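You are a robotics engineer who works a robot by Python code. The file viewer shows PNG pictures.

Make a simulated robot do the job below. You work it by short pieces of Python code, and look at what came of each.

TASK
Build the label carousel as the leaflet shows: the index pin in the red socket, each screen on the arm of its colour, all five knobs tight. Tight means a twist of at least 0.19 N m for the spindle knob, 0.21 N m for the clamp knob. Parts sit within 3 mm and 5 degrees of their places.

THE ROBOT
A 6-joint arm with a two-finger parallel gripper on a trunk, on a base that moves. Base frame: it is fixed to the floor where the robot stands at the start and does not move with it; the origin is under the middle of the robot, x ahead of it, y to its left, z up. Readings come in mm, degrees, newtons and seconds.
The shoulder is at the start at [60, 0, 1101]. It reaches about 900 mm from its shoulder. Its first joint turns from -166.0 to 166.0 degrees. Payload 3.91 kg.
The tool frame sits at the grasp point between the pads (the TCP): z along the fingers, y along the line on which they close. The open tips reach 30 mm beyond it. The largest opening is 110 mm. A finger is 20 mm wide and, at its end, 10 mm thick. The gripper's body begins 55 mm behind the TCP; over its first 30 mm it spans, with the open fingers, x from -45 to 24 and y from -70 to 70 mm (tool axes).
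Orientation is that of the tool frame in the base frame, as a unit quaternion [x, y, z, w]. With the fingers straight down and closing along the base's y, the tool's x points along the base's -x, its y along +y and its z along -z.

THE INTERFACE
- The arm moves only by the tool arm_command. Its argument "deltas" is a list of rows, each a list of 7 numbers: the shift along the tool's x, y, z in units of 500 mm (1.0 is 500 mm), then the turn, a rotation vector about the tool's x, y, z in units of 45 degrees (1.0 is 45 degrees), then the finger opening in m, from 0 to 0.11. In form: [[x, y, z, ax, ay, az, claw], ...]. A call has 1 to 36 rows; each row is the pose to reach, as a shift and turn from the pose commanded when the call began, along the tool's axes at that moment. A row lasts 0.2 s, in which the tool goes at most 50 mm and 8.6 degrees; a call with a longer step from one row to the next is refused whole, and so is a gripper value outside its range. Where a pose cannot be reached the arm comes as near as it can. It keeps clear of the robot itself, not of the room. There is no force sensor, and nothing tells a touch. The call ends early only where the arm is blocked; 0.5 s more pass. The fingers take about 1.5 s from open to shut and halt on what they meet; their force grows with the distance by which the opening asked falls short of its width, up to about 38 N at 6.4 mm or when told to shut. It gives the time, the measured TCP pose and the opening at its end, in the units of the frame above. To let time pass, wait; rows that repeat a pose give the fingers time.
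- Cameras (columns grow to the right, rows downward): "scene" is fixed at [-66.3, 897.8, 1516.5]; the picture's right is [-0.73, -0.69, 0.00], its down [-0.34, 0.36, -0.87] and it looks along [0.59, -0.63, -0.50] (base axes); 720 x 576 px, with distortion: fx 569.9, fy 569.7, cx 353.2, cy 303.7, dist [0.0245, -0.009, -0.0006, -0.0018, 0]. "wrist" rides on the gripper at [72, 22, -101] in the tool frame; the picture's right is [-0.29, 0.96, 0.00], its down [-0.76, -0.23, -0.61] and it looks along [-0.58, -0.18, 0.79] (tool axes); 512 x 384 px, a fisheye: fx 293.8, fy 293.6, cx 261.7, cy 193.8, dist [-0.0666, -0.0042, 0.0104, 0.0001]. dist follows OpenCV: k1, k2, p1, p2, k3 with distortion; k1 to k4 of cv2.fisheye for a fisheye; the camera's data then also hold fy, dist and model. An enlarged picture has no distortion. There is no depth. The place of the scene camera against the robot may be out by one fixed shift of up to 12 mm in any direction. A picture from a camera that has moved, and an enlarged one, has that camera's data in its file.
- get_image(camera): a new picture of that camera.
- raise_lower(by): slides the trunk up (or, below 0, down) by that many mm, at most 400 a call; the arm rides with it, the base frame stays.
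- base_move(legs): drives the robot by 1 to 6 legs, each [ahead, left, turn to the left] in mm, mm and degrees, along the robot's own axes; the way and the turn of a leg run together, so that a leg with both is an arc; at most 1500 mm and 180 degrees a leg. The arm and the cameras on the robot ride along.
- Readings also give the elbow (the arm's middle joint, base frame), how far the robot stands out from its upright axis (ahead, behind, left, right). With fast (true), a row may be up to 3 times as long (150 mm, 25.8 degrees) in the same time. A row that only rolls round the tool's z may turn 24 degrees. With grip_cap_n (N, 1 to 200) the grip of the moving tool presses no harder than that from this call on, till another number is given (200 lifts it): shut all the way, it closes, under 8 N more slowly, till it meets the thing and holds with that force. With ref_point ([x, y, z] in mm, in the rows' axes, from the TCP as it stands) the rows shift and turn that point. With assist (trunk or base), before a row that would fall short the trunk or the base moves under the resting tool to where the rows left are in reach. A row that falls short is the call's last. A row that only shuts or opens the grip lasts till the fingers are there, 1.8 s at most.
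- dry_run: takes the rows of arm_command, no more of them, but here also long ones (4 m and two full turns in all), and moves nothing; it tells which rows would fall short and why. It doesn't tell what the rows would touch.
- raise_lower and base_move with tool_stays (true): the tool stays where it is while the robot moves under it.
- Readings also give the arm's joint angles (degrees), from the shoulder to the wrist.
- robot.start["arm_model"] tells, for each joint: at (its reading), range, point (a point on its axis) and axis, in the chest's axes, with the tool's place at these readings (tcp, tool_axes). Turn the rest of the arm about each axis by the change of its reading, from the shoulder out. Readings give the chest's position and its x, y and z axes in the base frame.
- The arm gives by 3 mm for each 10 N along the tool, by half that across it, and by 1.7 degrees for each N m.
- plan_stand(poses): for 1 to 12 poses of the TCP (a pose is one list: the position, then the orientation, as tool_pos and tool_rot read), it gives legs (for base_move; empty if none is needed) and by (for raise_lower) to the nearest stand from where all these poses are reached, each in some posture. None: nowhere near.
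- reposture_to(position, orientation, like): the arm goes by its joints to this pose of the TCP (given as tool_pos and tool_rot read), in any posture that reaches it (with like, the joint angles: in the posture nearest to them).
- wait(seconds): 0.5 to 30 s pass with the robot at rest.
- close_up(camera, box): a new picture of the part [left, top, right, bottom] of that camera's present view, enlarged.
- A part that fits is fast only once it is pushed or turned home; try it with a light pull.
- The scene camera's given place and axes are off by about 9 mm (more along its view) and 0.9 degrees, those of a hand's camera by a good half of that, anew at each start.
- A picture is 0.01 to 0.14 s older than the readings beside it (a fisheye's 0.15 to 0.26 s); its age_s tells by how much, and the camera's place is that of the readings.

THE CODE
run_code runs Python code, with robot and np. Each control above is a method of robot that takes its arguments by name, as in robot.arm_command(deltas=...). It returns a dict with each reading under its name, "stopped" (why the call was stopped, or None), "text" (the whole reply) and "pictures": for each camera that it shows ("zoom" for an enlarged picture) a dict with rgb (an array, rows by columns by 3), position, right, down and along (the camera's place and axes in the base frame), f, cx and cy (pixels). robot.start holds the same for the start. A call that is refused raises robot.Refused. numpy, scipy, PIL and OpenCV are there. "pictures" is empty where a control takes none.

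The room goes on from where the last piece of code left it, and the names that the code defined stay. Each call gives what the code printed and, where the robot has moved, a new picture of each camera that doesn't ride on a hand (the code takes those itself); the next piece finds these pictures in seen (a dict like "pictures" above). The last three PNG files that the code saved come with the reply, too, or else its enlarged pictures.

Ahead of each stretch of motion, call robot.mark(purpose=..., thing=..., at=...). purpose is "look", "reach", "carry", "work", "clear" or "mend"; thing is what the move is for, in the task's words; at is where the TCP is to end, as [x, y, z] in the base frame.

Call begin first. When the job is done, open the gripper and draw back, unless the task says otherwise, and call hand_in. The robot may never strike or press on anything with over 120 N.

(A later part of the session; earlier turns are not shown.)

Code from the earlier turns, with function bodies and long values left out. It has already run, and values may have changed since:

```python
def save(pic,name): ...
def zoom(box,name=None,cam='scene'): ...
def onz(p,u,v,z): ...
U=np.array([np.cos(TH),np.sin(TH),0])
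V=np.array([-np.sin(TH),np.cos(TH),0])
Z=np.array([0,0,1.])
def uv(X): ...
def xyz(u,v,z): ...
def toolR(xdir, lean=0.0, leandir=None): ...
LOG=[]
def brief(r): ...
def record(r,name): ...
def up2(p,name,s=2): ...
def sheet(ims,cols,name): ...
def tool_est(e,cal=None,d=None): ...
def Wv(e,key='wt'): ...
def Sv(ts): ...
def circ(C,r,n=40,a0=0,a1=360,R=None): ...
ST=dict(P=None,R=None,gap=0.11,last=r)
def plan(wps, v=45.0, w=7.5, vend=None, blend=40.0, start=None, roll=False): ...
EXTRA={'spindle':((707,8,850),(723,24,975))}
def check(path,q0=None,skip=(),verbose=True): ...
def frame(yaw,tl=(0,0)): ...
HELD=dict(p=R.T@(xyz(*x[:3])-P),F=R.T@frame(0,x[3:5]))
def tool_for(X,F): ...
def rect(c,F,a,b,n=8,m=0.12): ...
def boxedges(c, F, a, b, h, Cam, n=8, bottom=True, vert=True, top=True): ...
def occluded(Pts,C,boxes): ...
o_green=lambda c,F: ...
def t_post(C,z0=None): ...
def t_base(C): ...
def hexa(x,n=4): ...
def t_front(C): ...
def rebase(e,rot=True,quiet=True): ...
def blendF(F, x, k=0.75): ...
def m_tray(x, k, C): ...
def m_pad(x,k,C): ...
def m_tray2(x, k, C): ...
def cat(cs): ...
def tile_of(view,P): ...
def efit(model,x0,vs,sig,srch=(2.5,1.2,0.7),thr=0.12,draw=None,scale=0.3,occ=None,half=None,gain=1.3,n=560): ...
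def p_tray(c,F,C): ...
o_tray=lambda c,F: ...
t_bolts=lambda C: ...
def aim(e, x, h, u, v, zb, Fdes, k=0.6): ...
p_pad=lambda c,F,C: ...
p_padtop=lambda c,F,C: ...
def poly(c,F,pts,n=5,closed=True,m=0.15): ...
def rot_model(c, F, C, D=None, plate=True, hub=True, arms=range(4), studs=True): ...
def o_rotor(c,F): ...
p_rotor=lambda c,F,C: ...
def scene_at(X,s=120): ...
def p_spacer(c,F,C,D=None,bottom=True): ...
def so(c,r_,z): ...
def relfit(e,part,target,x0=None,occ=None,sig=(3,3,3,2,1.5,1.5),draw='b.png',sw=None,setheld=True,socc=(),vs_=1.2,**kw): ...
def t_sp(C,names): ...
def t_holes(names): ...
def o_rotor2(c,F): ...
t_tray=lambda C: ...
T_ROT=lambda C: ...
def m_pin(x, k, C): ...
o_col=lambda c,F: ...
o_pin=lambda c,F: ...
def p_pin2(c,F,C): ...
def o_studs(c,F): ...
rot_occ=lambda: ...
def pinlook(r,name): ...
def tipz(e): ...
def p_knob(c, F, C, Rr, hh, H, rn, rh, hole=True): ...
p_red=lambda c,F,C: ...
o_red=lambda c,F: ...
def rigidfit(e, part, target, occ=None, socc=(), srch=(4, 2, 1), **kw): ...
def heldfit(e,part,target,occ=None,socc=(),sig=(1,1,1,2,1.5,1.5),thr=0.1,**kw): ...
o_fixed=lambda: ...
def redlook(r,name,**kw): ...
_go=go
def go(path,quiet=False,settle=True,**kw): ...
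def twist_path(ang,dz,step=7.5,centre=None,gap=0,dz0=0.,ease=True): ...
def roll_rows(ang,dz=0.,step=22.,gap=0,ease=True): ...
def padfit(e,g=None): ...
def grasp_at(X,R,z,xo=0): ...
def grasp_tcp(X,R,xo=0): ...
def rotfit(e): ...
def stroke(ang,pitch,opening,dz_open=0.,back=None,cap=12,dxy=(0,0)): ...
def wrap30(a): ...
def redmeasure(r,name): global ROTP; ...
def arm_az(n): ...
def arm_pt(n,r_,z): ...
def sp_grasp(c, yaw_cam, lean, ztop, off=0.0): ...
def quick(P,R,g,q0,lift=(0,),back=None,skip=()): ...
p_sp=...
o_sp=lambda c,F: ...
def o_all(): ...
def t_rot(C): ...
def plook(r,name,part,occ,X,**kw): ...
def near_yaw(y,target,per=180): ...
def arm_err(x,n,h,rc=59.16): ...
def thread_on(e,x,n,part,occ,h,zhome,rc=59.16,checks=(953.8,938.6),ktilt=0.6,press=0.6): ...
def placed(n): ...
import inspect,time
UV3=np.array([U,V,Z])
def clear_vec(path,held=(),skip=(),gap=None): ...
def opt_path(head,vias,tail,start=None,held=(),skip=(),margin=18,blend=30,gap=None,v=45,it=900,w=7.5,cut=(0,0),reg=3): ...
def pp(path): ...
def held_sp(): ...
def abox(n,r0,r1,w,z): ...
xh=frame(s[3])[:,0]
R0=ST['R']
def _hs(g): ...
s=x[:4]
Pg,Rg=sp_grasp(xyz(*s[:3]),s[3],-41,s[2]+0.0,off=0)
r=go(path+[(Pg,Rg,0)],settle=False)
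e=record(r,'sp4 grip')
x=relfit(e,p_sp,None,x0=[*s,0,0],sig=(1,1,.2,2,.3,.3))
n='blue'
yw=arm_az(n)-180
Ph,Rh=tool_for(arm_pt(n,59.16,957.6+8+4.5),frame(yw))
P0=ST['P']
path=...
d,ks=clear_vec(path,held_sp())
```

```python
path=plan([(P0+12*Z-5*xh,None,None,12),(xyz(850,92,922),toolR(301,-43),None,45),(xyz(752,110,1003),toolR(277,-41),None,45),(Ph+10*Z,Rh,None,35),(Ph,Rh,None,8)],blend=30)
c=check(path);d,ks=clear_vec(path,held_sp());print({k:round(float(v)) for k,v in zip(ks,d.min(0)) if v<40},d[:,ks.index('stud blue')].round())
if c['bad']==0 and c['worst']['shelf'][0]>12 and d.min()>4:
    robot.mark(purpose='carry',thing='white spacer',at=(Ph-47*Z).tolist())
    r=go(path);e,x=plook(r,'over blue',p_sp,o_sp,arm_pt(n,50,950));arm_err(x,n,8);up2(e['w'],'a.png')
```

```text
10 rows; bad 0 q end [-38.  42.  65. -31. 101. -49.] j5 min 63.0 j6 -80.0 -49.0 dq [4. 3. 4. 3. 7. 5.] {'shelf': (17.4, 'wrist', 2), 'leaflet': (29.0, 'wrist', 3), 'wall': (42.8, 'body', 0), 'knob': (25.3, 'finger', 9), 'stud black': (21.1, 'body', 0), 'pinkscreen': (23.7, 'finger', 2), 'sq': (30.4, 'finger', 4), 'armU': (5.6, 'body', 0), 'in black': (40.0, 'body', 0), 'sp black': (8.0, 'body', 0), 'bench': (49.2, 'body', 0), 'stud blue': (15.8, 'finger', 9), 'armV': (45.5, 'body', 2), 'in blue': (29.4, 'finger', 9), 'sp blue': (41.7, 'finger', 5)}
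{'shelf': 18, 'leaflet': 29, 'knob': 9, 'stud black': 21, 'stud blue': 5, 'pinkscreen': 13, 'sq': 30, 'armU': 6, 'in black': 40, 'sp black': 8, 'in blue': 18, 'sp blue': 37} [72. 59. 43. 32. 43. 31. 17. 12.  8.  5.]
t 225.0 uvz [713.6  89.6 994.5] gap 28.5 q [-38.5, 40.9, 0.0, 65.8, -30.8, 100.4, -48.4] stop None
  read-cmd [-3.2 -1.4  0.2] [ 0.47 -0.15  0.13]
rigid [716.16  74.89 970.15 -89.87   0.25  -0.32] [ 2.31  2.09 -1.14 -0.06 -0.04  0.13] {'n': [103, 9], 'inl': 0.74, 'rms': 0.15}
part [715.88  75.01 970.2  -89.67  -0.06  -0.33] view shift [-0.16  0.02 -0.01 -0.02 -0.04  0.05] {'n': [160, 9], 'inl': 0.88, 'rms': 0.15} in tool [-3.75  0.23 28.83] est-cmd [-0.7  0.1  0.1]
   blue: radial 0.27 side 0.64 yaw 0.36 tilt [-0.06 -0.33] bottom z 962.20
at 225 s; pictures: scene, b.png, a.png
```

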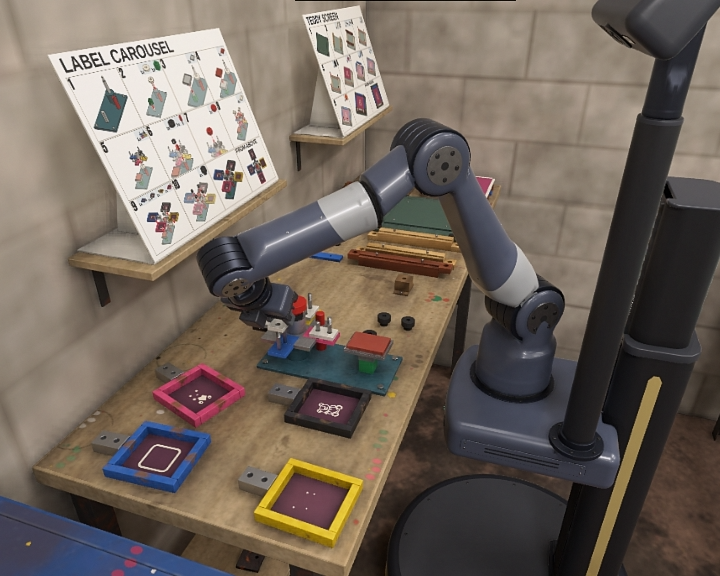

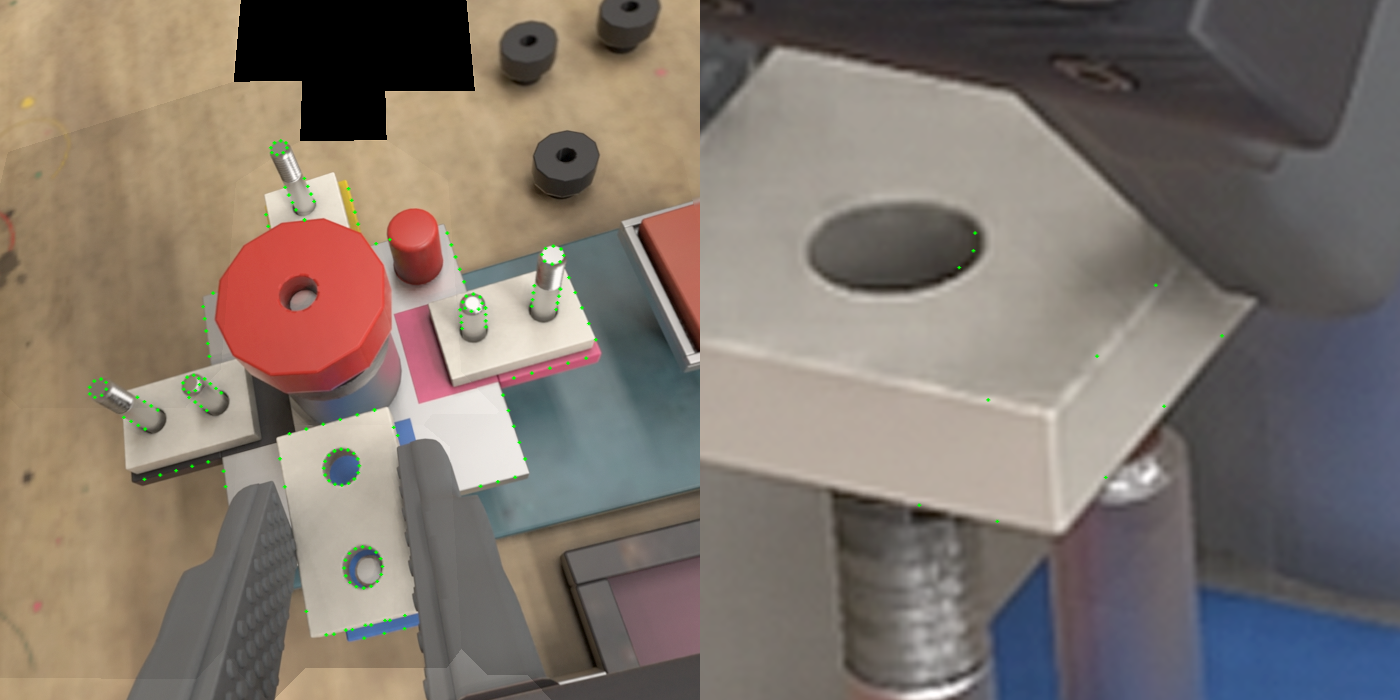

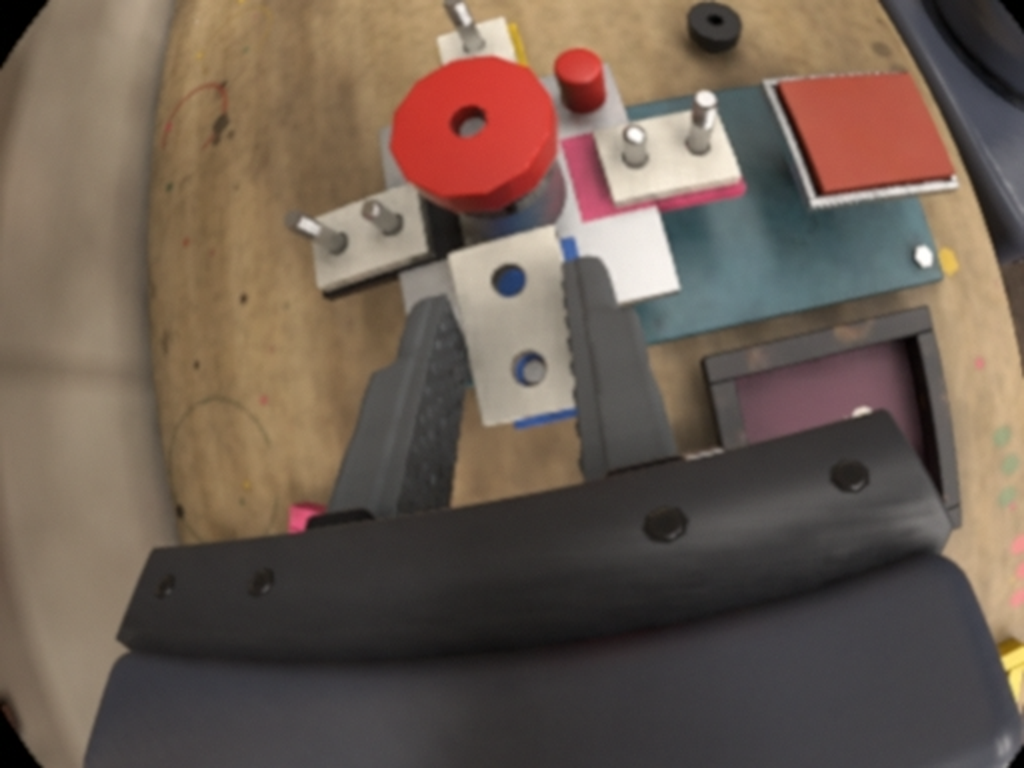

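```python
def hand_boxes(P,R,g):
    b=[((0,s*(g/2+5.5),-12),(11,6,43)) for s in(-1,1)]+[((0,s*(g/2+7.5),-25),(11.5,8,36)) for s in(-1,1)]+[((0,0,-82),(24.5,68,28)),((-35,0,-85),(12,22,31))]
    return [(P+R@np.array(c,float),R,h) for c,h in b]
eB1=e
x=relfit(e,p_sp,t_rot,occ=o_sp,socc=o_all(),sig=(.5,.5,.7,1,1,1),thr=.1,srch=(1.2,.7));arm_err(x,n,8)
e,x,ok=thread_on(e,x,n,p_sp,o_sp,8,915.3);print(ok);brief(ST['last'])
```

```text
part [715.82  75.04 970.13 -89.68  -0.3   -0.23] view shift [-0.09  0.03 -0.06 -0.02 -0.05  0.03] {'n': [161, 31], 'inl': 0.91, 'rms': 0.15} in tool [-3.78  0.23 28.84] est-cmd [-0.8  0.1  0.1]
   blue: radial 0.27 side 0.72 yaw 0.35 tilt [-0.3  -0.23] bottom z 962.13
rigid [716.57  74.39 960.77 -90.24  -0.15  -0.16] [ 0.81  3.1  -0.73  0.12 -0.01  0.04] {'n': [105, 28], 'inl': 0.76, 'rms': 0.16}
part [716.46  74.4  960.82 -90.24   0.16  -0.04] view shift [-0.12  0.03 -0.25 -0.03 -0.06  0.02] {'n': [162, 31], 'inl': 0.91, 'rms': 0.15} in tool [-3.59  0.23 28.63] est-cmd [-0.1 -0.3 -1.3]
   blue: radial -0.31 side 0.10 yaw -0.21 tilt [ 0.16 -0.04] bottom z 952.82
rigid [717.08  74.2  947.7  -90.15   0.12  -0.04] [ 2.41  2.55 -0.7  -0.09 -0.08  0.25] {'n': [110, 12], 'inl': 0.71, 'rms': 0.16}
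part [716.89  74.19 947.41 -89.66  -0.15  -0.39] view shift [-0.12  0.06  0.12  0.01 -0.02  0.05] {'n': [166, 25], 'inl': 0.9, 'rms': 0.14} in tool [-3.81  0.32 28.99] est-cmd [ 0.3 -0.6 -0.1]
   blue: radial -0.56 side -0.37 yaw 0.37 tilt [-0.15 -0.39] bottom z 939.41
rigid [716.8   74.2  923.51 -89.81  -0.28  -0.31] [ 3.11  1.42 -1.36  0.09 -0.02  0.15] {'n': [119, 19], 'inl': 0.73, 'rms': 0.14}
part [716.63  74.31 923.62 -89.97  -0.1   -0.77] view shift [-0.07 -0.   -0.04  0.04 -0.01  0.04] {'n': [176, 27], 'inl': 0.88, 'rms': 0.15} in tool [-3.78  0.44 28.8 ] est-cmd [ 0.5 -0.9  0.7]
   blue: radial -0.43 side -0.16 yaw 0.06 tilt [-0.1  -0.77] bottom z 915.62
True
t 229.2 uvz [714.7  89.9 948.4] gap 28.5 q [-38.3, 44.4, 0.0, 68.6, -30.4, 95.4, -44.9] stop None
at 229 s; pictures: scene, b.png
```

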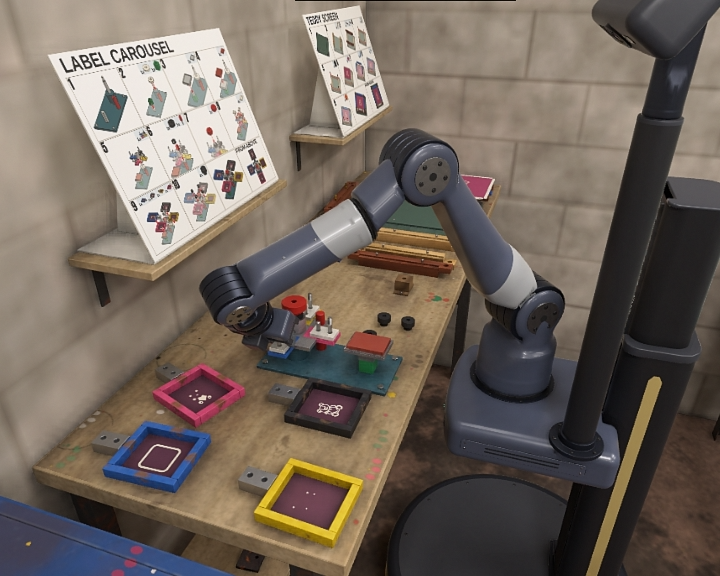

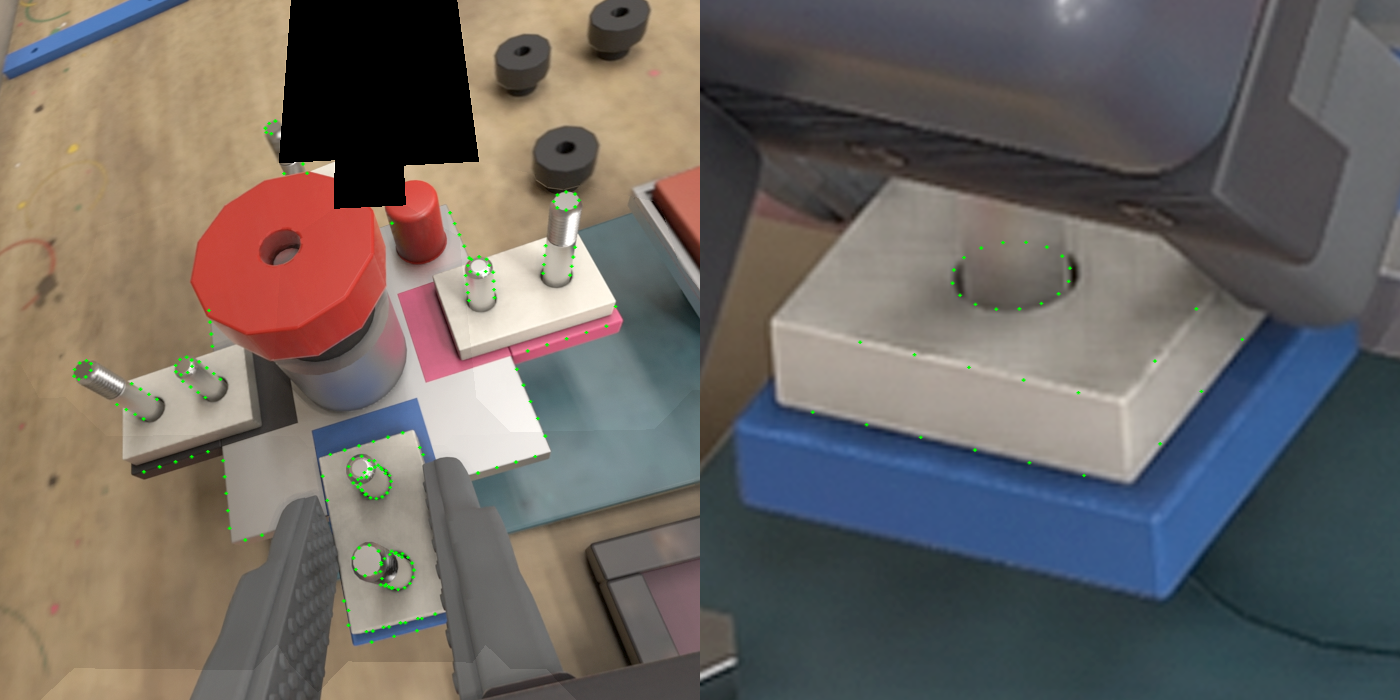

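```python
placed('blue');eB2=e
a=zoom([135,130,285,250],'a.png')
ts=[zoom(b) for b in ([145,350,265,446],[260,360,380,456],[85,405,215,509],[230,445,370,557])]
sheet([t['rgb'] for t in ts],2,'b.png');SCR_T=ts
print([ (i,v['name']) for i,v in enumerate(LOG)])
```

```text
[(0, 'start'), (1, 'low'), (2, 'stand'), (3, 'washer hover'), (4, 'washer pre'), (5, 'washer held'), (6, 'washer over spindle'), (7, 'washer on stub'), (8, 'washer down'), (9, 'green hover'), (10, 'green held'), (11, 'green over post'), (12, 'green on tip'), (13, 'green in'), (14, 'green down'), (15, 'tray hover'), (16, 'tray held'), (17, 'tray over post'), (18, 'tray in'), (19, 'tray down'), (20, 'pad hover'), (21, 'pad held'), (22, 'pad over tray'), (23, 'pad in'), (24, 'pad in2'), (25, 'pad released'), (26, 'rotor hover'), (27, 'rotor held'), (28, 'rotor over spindle'), (29, 'rotor on shoulder'), (30, 'rotor down'), (31, 'collar hover'), (32, 'collar held'), (33, 'collar over spindle'), (34, 'collar on shoulder'), (35, 'collar 2'), (36, 'collar down'), (37, 'pin hover'), (38, 'pin held'), (39, 'pin over hole'), (40, 'pin in plate'), (41, 'pin in socket'), (42, 'pin home'), (43, 'red knob hover'), (44, 'red held'), (45, 'red over spindle'), (46, 'red on tip'), (47, 'red on tip 2'), (48, 'red lower'), (49, 'red turned 110'), (50, 'red lower 2'), (51, 'red regrip'), (52, 'red turn 2'), (53, 'red stroke 3'), (54, 'red stroke 4'), (55, 'red stroke 5'), (56, 'red stroke 6'), (57, 'red tighten'), (58, 'sp2 hover'), (59, 'sp2 held'), (60, 'sp2 over yellow'), (61, 'on yellow'), (62, 'sp2 over yellow'), (63, 'on yellow'), (64, 'on yellow'), (65, 'home yellow'), (66, 'sp1 hover'), (67, 'sp1 grip'), (68, 'over black'), (69, 'on black'), (70, 'on black'), (71, 'home black'), (72, 'sp3 hover'), (73, 'sp3 grip'), (74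, 'over pink'), (75, 'on pink'), (76, 'on pink'), (77, 'home pink'), (78, 'sp4 hover'), (79, 'sp4 grip'), (80, 'over blue'), (81, 'on blue'), (82, 'on blue'), (83, 'home blue')]
at 229 s; pictures: a.png, b.png
```

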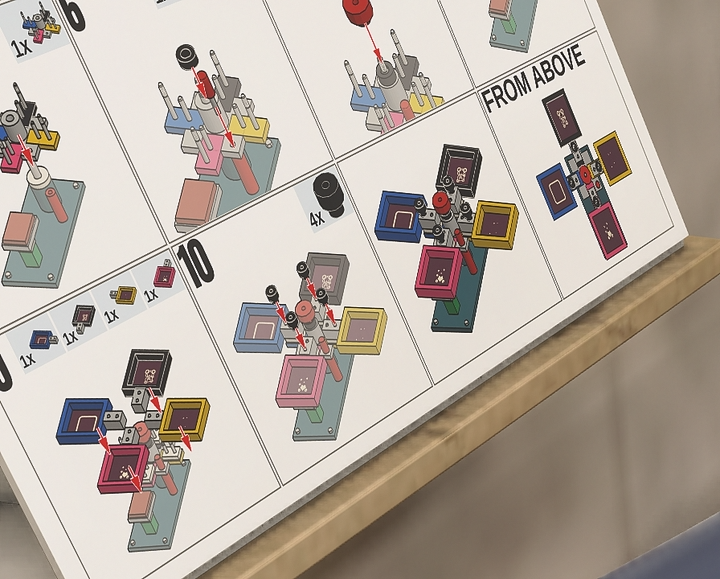

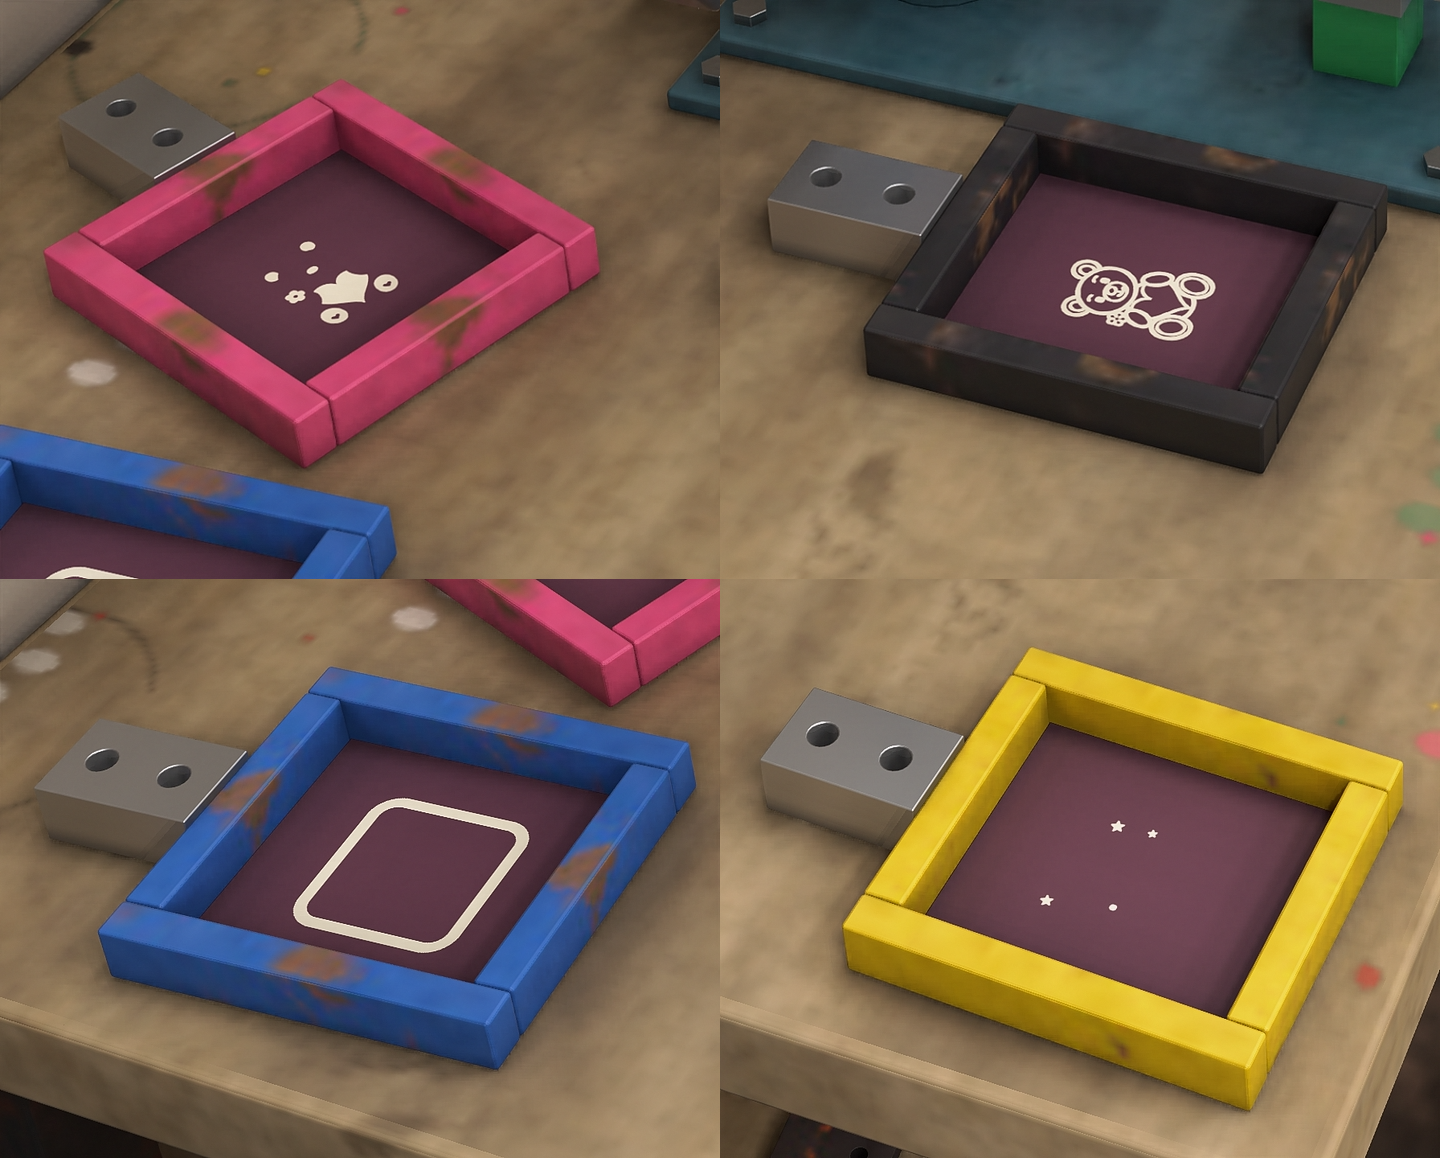

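```python
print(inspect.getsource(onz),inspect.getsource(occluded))
SS=Sv(ts)
pts={'pink':(0,[(120,108),(167,137),(45,251),(298,422),(596,224),(340,80),(62,121),(133,75)]),
'black':(1,[(105,177),(179,194),(144,321),(549,415),(667,187),(295,105),(48,201),(90,141)]),
'blue':(2,[(101,181),(174,197),(99,355),(493,445),(690,165),(331,88),(36,210),(100,141)]),
'yellow':(3,[(102,155),(175,179),(124,344),(530,488),(683,183),(310,68),(42,184),(94,109)])}
SC0={}
for k,(i,q) in pts.items():
    X=np.array([uv(onz(SS[i],*a,869.3)) for a in q]);c=(X[0]+X[1])/2;d=(X[3]+X[4]-X[2]-X[5]);yaw=np.degrees(np.arctan2(d[1],d[0]))
    G=np.array([[np.cos(np.radians(yaw)),np.sin(np.radians(yaw))],[-np.sin(np.radians(yaw)),np.cos(np.radians(yaw))]])
    print(k,c.round(1),round(yaw,1),((X-c)[:,:2]@G.T).round(1).tolist());SC0[k]=[*c,yaw]
```

```text
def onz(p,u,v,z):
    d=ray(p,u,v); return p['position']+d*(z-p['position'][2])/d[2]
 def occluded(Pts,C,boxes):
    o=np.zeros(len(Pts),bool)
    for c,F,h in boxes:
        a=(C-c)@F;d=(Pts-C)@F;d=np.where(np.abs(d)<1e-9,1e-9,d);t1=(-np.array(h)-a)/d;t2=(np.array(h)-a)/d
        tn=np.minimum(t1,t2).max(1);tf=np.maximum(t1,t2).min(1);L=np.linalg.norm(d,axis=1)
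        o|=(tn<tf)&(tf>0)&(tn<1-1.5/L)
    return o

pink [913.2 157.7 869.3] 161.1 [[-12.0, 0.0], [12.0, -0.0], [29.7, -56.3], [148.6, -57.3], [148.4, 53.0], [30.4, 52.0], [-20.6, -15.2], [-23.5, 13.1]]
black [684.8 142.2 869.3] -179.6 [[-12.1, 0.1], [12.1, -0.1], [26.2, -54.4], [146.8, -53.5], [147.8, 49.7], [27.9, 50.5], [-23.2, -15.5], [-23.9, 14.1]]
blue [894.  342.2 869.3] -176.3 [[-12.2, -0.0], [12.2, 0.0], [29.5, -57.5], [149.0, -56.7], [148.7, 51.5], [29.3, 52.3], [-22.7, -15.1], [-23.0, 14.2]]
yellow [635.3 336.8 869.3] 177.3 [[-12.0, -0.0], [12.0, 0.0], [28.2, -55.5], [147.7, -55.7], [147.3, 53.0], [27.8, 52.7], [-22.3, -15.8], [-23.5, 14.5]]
at 229 s; pictures: none, as the robot has not moved
```

```python
SCD=dict(ta=24.,tw=15.,tb=25.,h=20.,f0=28.,f1=148.,w=54.,bw=12.,dz=2.,r=4.5)
def o_scr(c,F,D=None):
    D=D or SCD;m=.5;z=F[:,2];hh=(D['h']-D['dz'])/2;zc=-D['dz']-hh;xm=(D['f0']+D['f1'])/2;L=(D['f1']-D['f0'])/2;b=D['bw']/2
    B=[((( D['f0']-D['ta'])/2-1.5,0,-D['h']/2),((D['f0']+D['ta'])/2-1.5,D['tw'],D['h']/2))]+[((xm,s*(D['w']-b),zc),(L,b,hh)) for s in(-1,1)]+[((xm+s*(L-b),0,zc),(b,D['w'],hh)) for s in(-1,1)]
    return [(c+F@np.array(a),F,tuple(np.array(h)-m)) for a,h in B]
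def p_scr(c,F,C,D=None,frame_=True):
    D=D or SCD;z=F[:,2];m=[circ(c+F[:,0]*s*12.0,D['r'],16,R=F) for s in(-1,1)];d=(C-c)@F
    m+=poly(c,F,[(D['tb']-2,-D['tw']),(-D['ta'],-D['tw']),(-D['ta'],D['tw']),(D['tb']-2,D['tw'])],6,False)
    for s in(-1,1):
        if s*d[1]>D['tw']+8: m+=poly(c-D['h']*z,F,[(-D['ta'],s*D['tw']),(D['tb'],s*D['tw'])],6,False)
    if d[0]<-D['ta']-8: m+=poly(c-D['h']*z,F,[(-D['ta'],-D['tw']),(-D['ta'],D['tw'])],6,False)
    if frame_:
        fc=c+F@[(D['f0']+D['f1'])/2,0,-D['dz']];L=(D['f1']-D['f0'])/2
        m+=boxedges(fc,F,L,D['w'],D['h']-D['dz'],C,9,vert=False)+rect(fc,F,L-D['bw'],D['w']-D['bw'],7)
    return m
names=['pink','black','blue','yellow'];keys=['ta','tw','h','f0','f1','w','bw','dz']
WV=[LOG[i] for i in(74,77,68,71,80)]
vs=[[t] for t in SS]+[Wv(a) for a in WV]
def mod(x,k,C):
    D=dict(SCD);D.update(zip(keys,x[:8]));o=[]
    for i,nm in enumerate(names):
        if k<4 and k!=i: continue
        if k>=4 and nm not in('black','pink'): continue
        y=x[8+4*i:12+4*i];o+=p_scr(xyz(*y[:3]),frame(y[3]),C,D)
    return o
ob=sum([o_scr(xyz(*SC0[nm][:3]),frame(SC0[nm][3])) for nm in names],[])
occ={k:ob for k in range(4)};occ.update({4+j:ob+o_all()+hand_boxes(*tool_est(a),a['gap'])+[(xyz(*(np.array(lo)+hi)/2),UV3.T,(np.array(hi)-lo)/2) for lo,hi in EXTRA.values() if hi[2]>900 and False] for j,a in enumerate(WV)})
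x0=[SCD[k] for k in keys]+sum([SC0[nm] for nm in names],[])
xs,o=efit(mod,x0,vs,[1]*8+[3,3,.3,2]*4,occ=occ,draw='a.png',thr=.08)
print(dict(zip(keys,xs[:8].round(2))),xs[8:].reshape(4,4).round(2),o)
```

```text
{'ta': np.float64(24.0), 'tw': np.float64(14.95), 'h': np.float64(19.44), 'f0': np.float64(26.21), 'f1': np.float64(146.26), 'w': np.float64(54.94), 'bw': np.float64(11.75), 'dz': np.float64(2.5)} [[ 912.99  158.01  869.43  160.57]
 [ 684.72  142.25  869.17 -179.97]
 [ 893.75  342.36  869.4  -176.51]
 [ 635.05  336.74  869.23  177.45]] {'n': [126, 116, 127, 126, 105, 109, 67, 130, 19], 'inl': 0.69, 'rms': 0.17}
at 229 s; pictures: a.png
```

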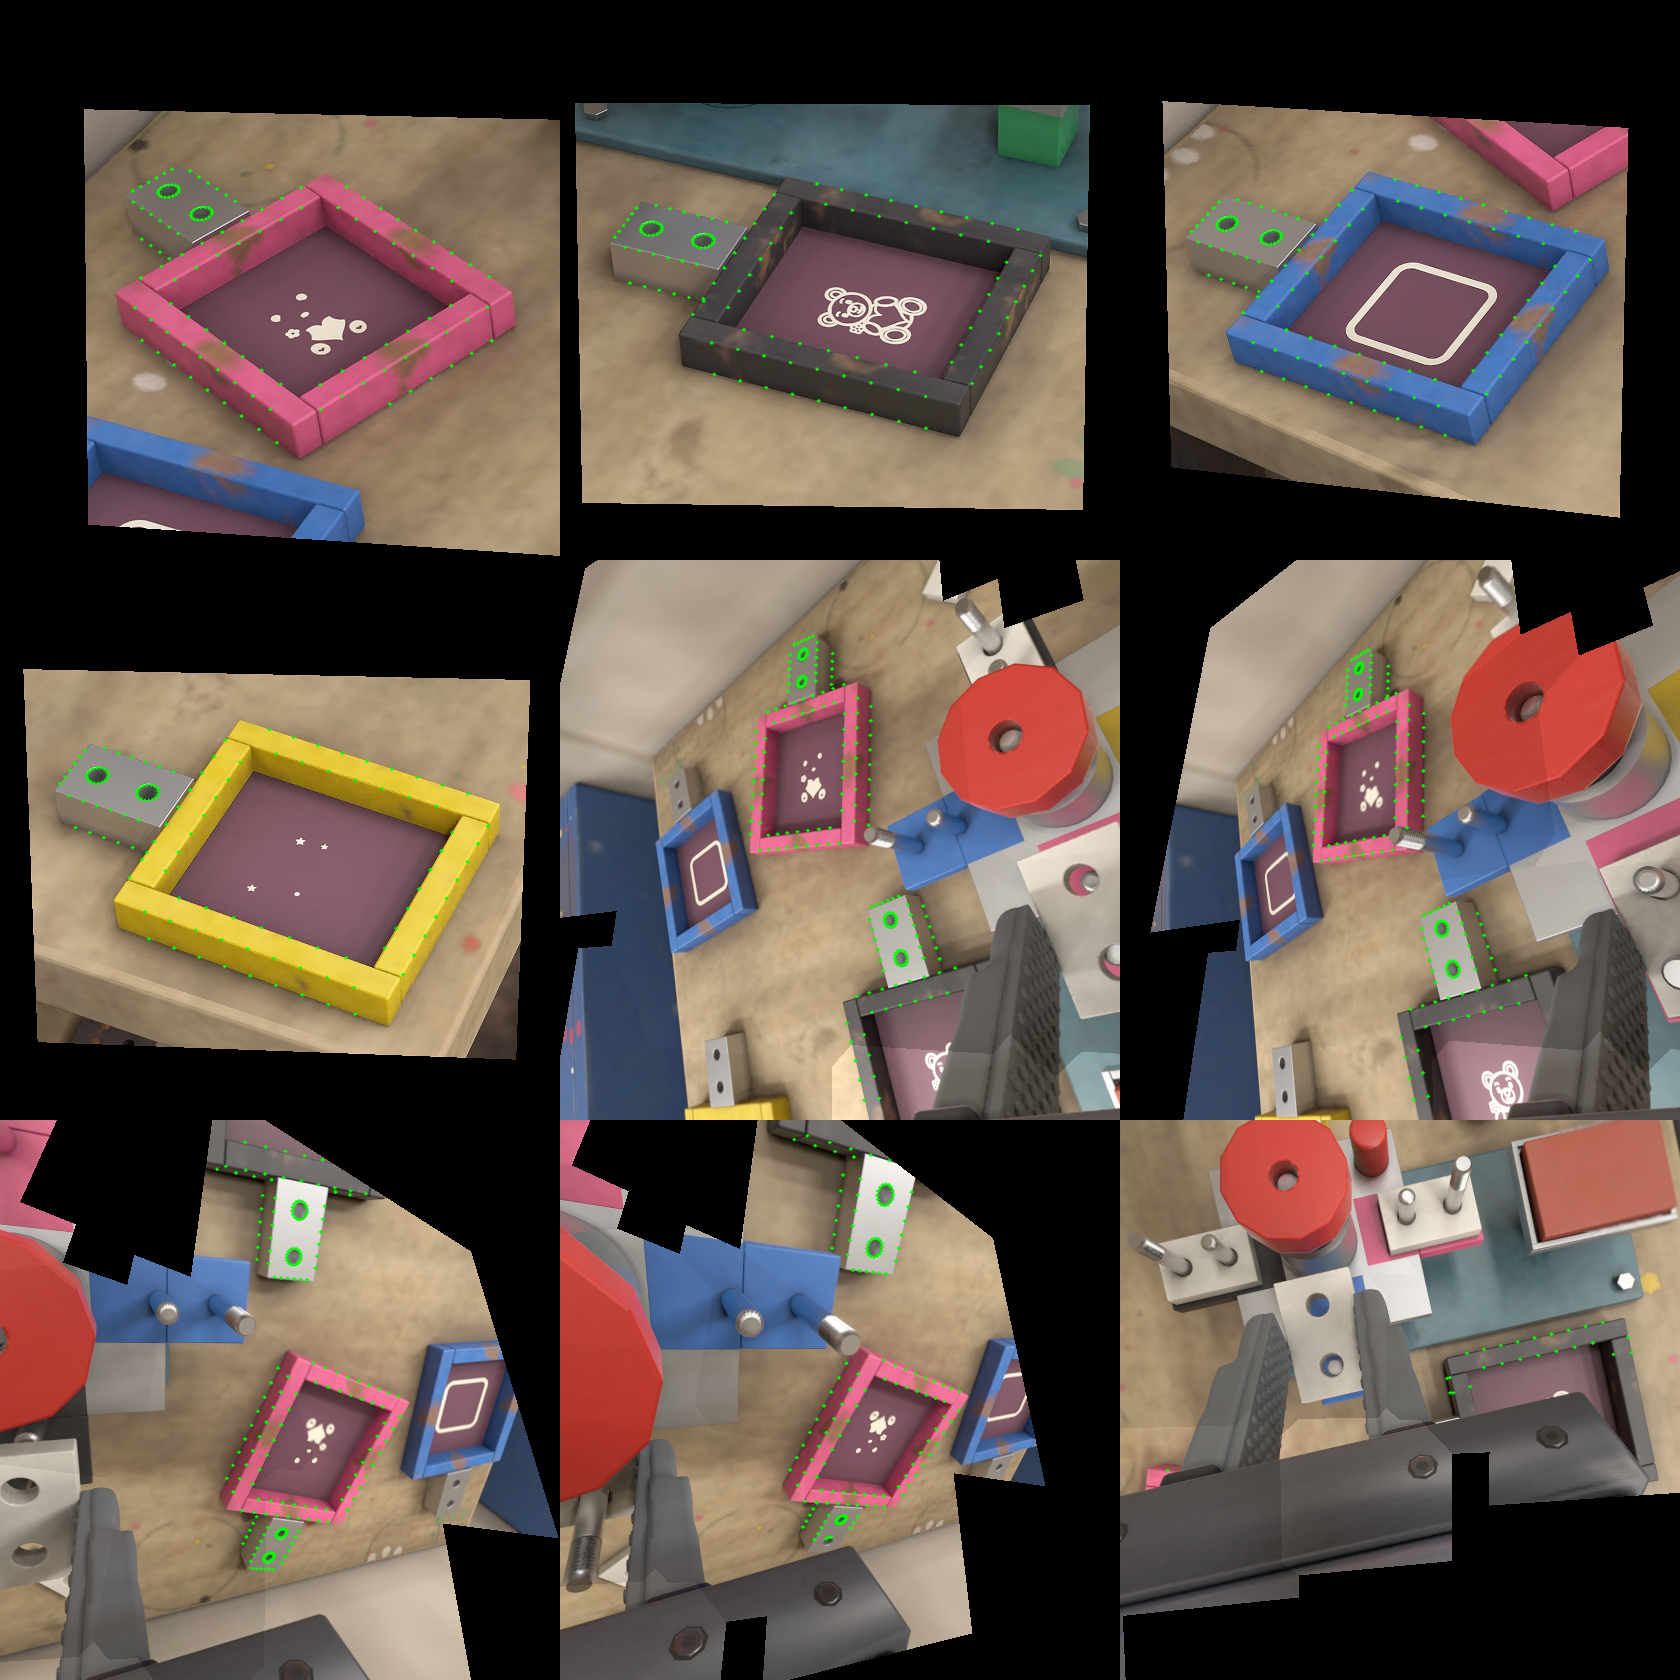

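```python
SCD.update(ta=24,tw=14.95,h=19.6,f0=26.2,f1=146.25,w=54.95,bw=11.8,dz=2.4,tb=25)
SCR={nm:xs[8+4*i:12+4*i].copy() for i,nm in enumerate(names)}
def scr_pts(c,F): return np.array([c+F@[a,b,0] for a,b in((-24,15),(-24,-15),(26,55),(26,-55),(146,55),(146,-55))])
def scr_box(c,F,ztop):
    a=scr_pts(c,F)@UV3.T;return (np.r_[a.min(0)[:2],840],np.r_[a.max(0)[:2],ztop])
EXTRA.pop('pinkscreen')
for nm in names: EXTRA['lying '+nm]=scr_box(xyz(*SCR[nm][:3]),frame(SCR[nm][3]),869.5)
def tab_grasp(c,yaw,inward_cam,lean,xlow,zlow):
    # c: middle of the tab's top; xlow: place of the fingers' lowest corner along the screen; zlow: its depth under the tab's top
    R=toolR(yaw+(180 if inward_cam else 0),lean);s=np.sign(lean)
    return c+frame(yaw)[:,0]*xlow-zlow*Z-R@np.array([10*s,0,30]),R
def held_scr(p=None,F=None):
    p=HELD['p'] if p is None else p;F=HELD['F'] if F is None else F
    q=[(a,b) for a in(-17,0,17) for b in(-8,8)]+[(a,b) for a in np.linspace(33,139,7) for b in np.linspace(-48,48,7)]
    return [(tuple(p+F@[a,b,-13]),7.5,'held') for a,b in q]
n='pink';s=SCR[n];Pg,Rg=tab_grasp(xyz(*s[:3]),s[3],True,-33,11,17.5);xh=-frame(s[3])[:,0];Pp=Pg+30*Z-30*xh
print(uv(Pg),uv(Pp));rebase(e,rot=False);P0=ST['P'];R0=ST['R'];st=(P0,R0,37)
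path=opt_path([(P0+30*Z+20*V,None,None,20)],[(750,175,975,295,-38,42),(815,190,935,325,-35,46)],[(Pp,Rg,46,25)],start=st,cut=(3,0),it=800,skip=('stud blue','in blue','sp blue'),margin=20)
c=check(path[1:]);pp(path)
```

```text
[895.1 164.3 882.5] [866.8 174.3 912.5]
vias [[761.0, 149.0, 961.0, 296.0, -37.0], [807.0, 168.0, 936.0, 320.0, -36.0]] cost 453 1s
12 rows; bad 0 q end [ -34.   50.   62.  -34.   53. -108.] j5 min 53.0 j6 -108.0 -45.0 dq [2. 1. 4. 2. 6. 8.] {'knob': (38.2, 'finger', 0), 'stud blue': (5.8, 'finger', 2), 'sq': (33.2, 'finger', 0), 'armU': (55.8, 'finger', 0), 'armV': (24.0, 'finger', 0), 'sp black': (55.7, 'finger', 0), 'in blue': (21.1, 'finger', 0), 'sp blue': (17.6, 'finger', 0), 'sp pink': (55.9, 'finger', 0), 'shelf': (20.0, 'cam', 8), 'lying pink': (13.9, 'finger', 11), 'leaflet': (33.6, 'cam', 8)}
717 94 953 x269 | 717 103 967 x270 | 723 114 974 x273 | 734 125 970 x280 | 747 136 966 x287 | 760 146 960 x294 | 773 153 953 x302 | 787 159 946 x309 | 801 165 939 x316 | 819 168 931 x324 | 840 171 923 x331 | 859 173 915 x338 | 866 174 912 x340
at 229 s; pictures: none, as the robot has not moved
```

```python
Pp=Pg+24*Z-19*xh
path=plan([(P0+30*Z+36*V,None,None,22),(xyz(765,165,958),toolR(296,-37),42,45),(xyz(820,178,925),toolR(324,-36),46,45),(Pp,Rg,46,22)],start=st,blend=30)
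c=check(path[1:]);pp(path)
if c['bad']==0 and c['worst']['shelf'][0]>14 and c['min']>6:
    robot.mark(purpose='clear',thing='white spacer',at=(P0+30*Z+36*V).tolist())
    _go([(P0,R0,37)]+path[:3],quiet=True)
    robot.mark(purpose='reach',thing='pink screen',at=Pg.tolist())
    r=go(path[3:]);e=record(r,'pink hover');e['sp']=zoom([140,335,260,431])
    x=relfit(e,p_scr,None,x0=[*s,0,0],occ=o_scr,sig=(1,1,.2,1,.01,.01),setheld=False,vs_=2,srch=(4,2,1,.7),thr=.08);up2(e['w'],'a.png')
    save(scene_at(xyz(800,170,1020),200),'c.png')
```

```text
13 rows; bad 0 q end [ -33.   51.   60.  -34.   53. -109.] j5 min 53.0 j6 -109.0 -45.0 dq [2. 1. 5. 2. 6. 7.] {'knob': (44.9, 'finger', 0), 'stud blue': (13.5, 'finger', 0), 'sq': (35.5, 'finger', 0), 'armU': (59.9, 'finger', 0), 'armV': (21.2, 'finger', 0), 'in blue': (25.4, 'finger', 0), 'sp blue': (15.0, 'finger', 0), 'shelf': (21.4, 'wrist', 12), 'lying pink': (7.9, 'finger', 12), 'leaflet': (33.0, 'wrist', 12)}
717 95 952 x269 | 717 110 964 x269 | 721 125 972 x272 | 730 137 972 x277 | 744 148 966 x284 | 757 157 960 x292 | 771 165 953 x299 | 785 169 945 x306 | 799 173 937 x313 | 815 175 928 x320 | 832 175 921 x327 | 852 173 914 x333 | 870 171 908 x338 | 877 170 906 x340
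t 233.5 uvz [875.8 168.6 904.3] gap 45.7 q [-33.4, 51.1, 0.0, 61.2, -33.9, 52.2, -108.1] stop None
  read-cmd [-1.4 -2.  -2.2] [ 0.01  0.12 -0.08]
part [912.82 158.01 869.4  160.51   0.    -0.  ] view shift [ 1.25  1.81 -1.35  0.01 -0.    0.01] {'n': [67, 86], 'inl': 0.95, 'rms': 0.14} in tool [12.76  0.   49.81] est-cmd [ 0.   0.  -2.3]
at 234 s; pictures: scene, b.png, a.png, c.png
```

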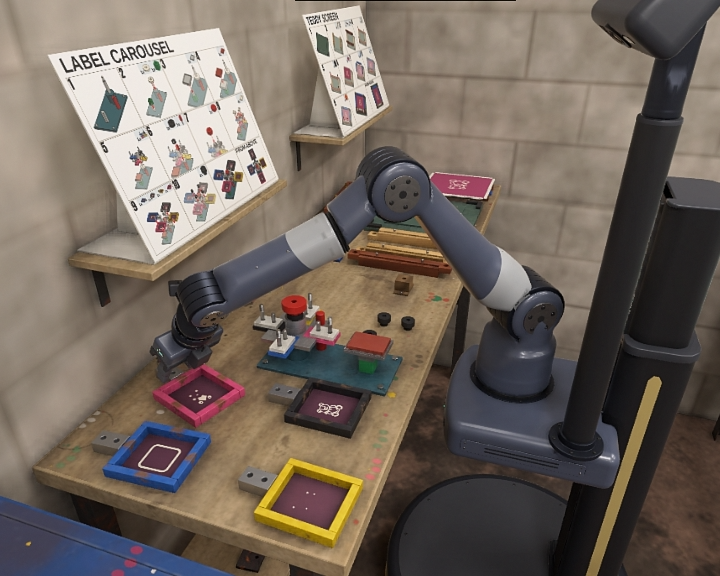

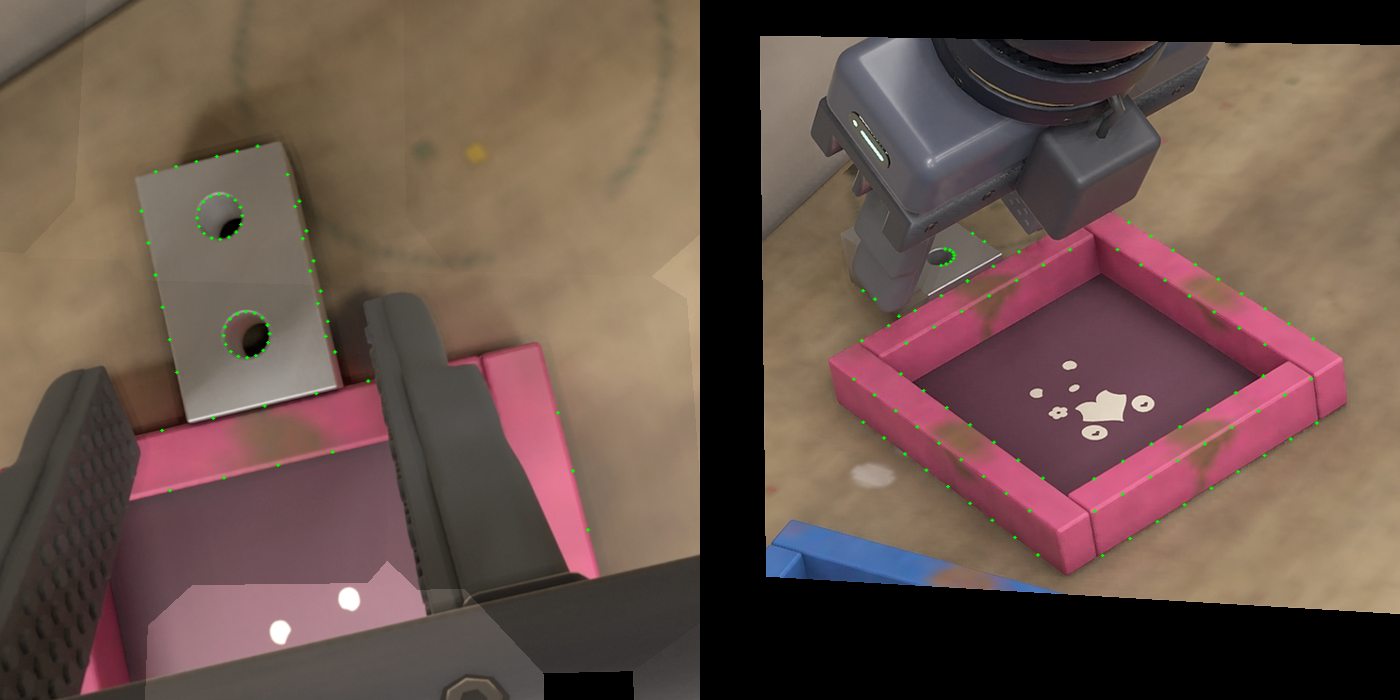

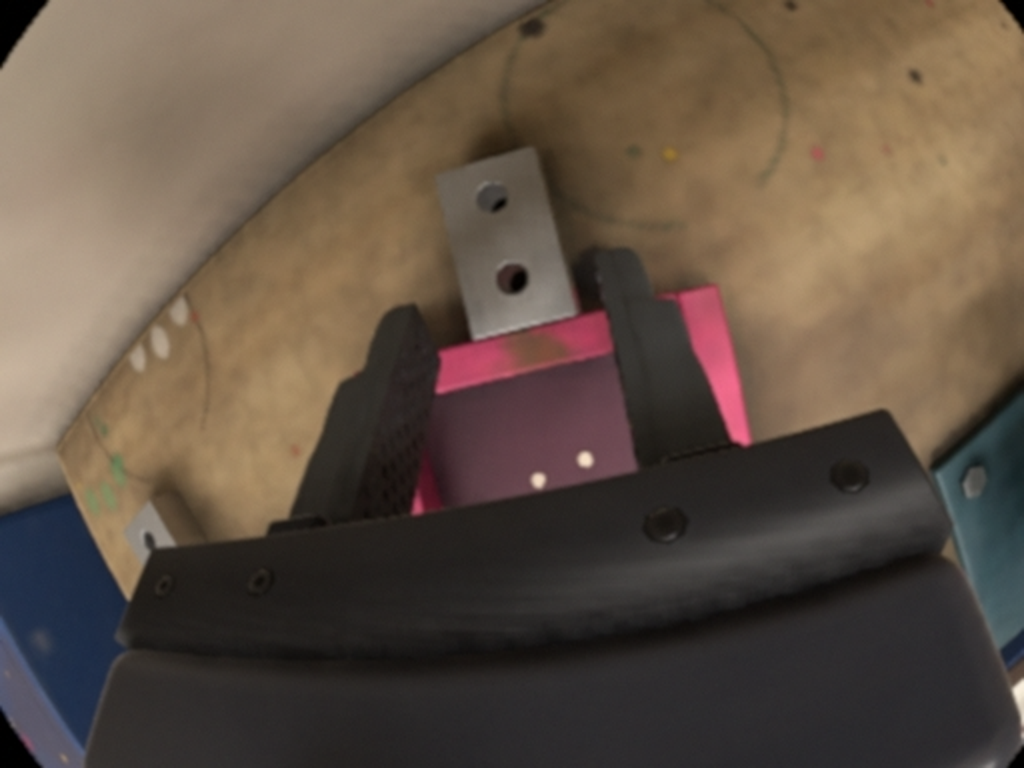

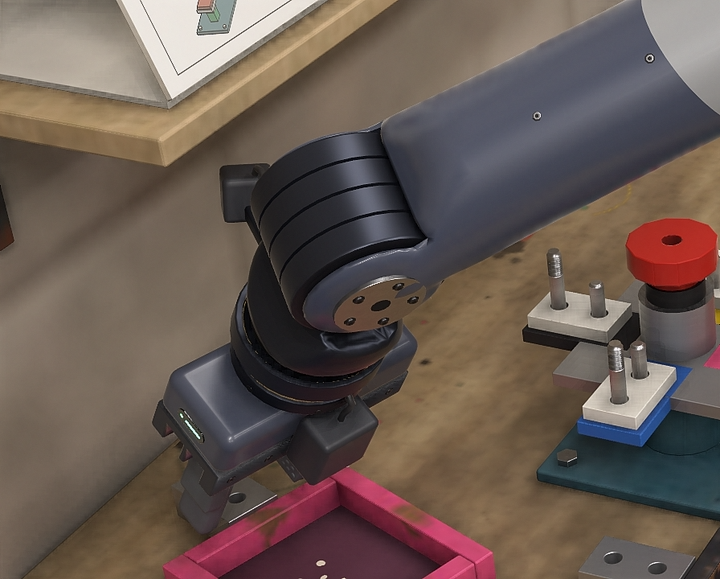

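```python
s=x[:4];SCR[n]=s.copy();rebase(e);Pg,Rg=tab_grasp(xyz(*s[:3]),s[3],True,-33,10.5,17.3)
path=plan([(Pg+15*Z-8*xh,Rg,43,12),(Pg,Rg,40,8)],blend=4);c=check(path)
r=go(path+[(Pg,Rg,0)],settle=False)
e=record(r,'pink grip');e['sp']=zoom([140,335,260,431]);x=relfit(e,p_scr,None,x0=[*s,0,0],occ=o_scr,sig=(1,1,.2,1,.3,.3),thr=.08);up2(e['w'],'a.png')
```

```text
5 rows; bad 0 q end [ -32.   55.   58.  -34.   51. -109.] j5 min 51.0 j6 -109.0 -108.0 dq [1. 1. 1. 0. 1. 1.] {'shelf': (19.1, 'wrist', 1), 'leaflet': (32.2, 'wrist', 1), 'lying pink': (-16.0, 'finger', 4), 'bench': (55.5, 'body', 4), 'wall': (56.9, 'finger', 4), 'lying blue': (58.2, 'body', 4)}
t 235.3 uvz [894.2 161.6 882.2] gap 29.0 q [-31.9, 54.4, 0.0, 59.1, -34.3, 50.5, -108.6] stop None
  read-cmd [-1.2 -2.5 -0.5] [-0.17 -0.14 -0.2 ]
part [912.76 157.37 869.4  160.37  -0.01  -0.07] view shift [ 0.18  1.74 -1.83  0.01 -0.    0.01] {'n': [50, 76], 'inl': 0.93, 'rms': 0.15} in tool [ 8.08  0.01 21.08] est-cmd [ 0.1 -0.6 -0.1]
at 235 s; pictures: scene, b.png, a.png
```

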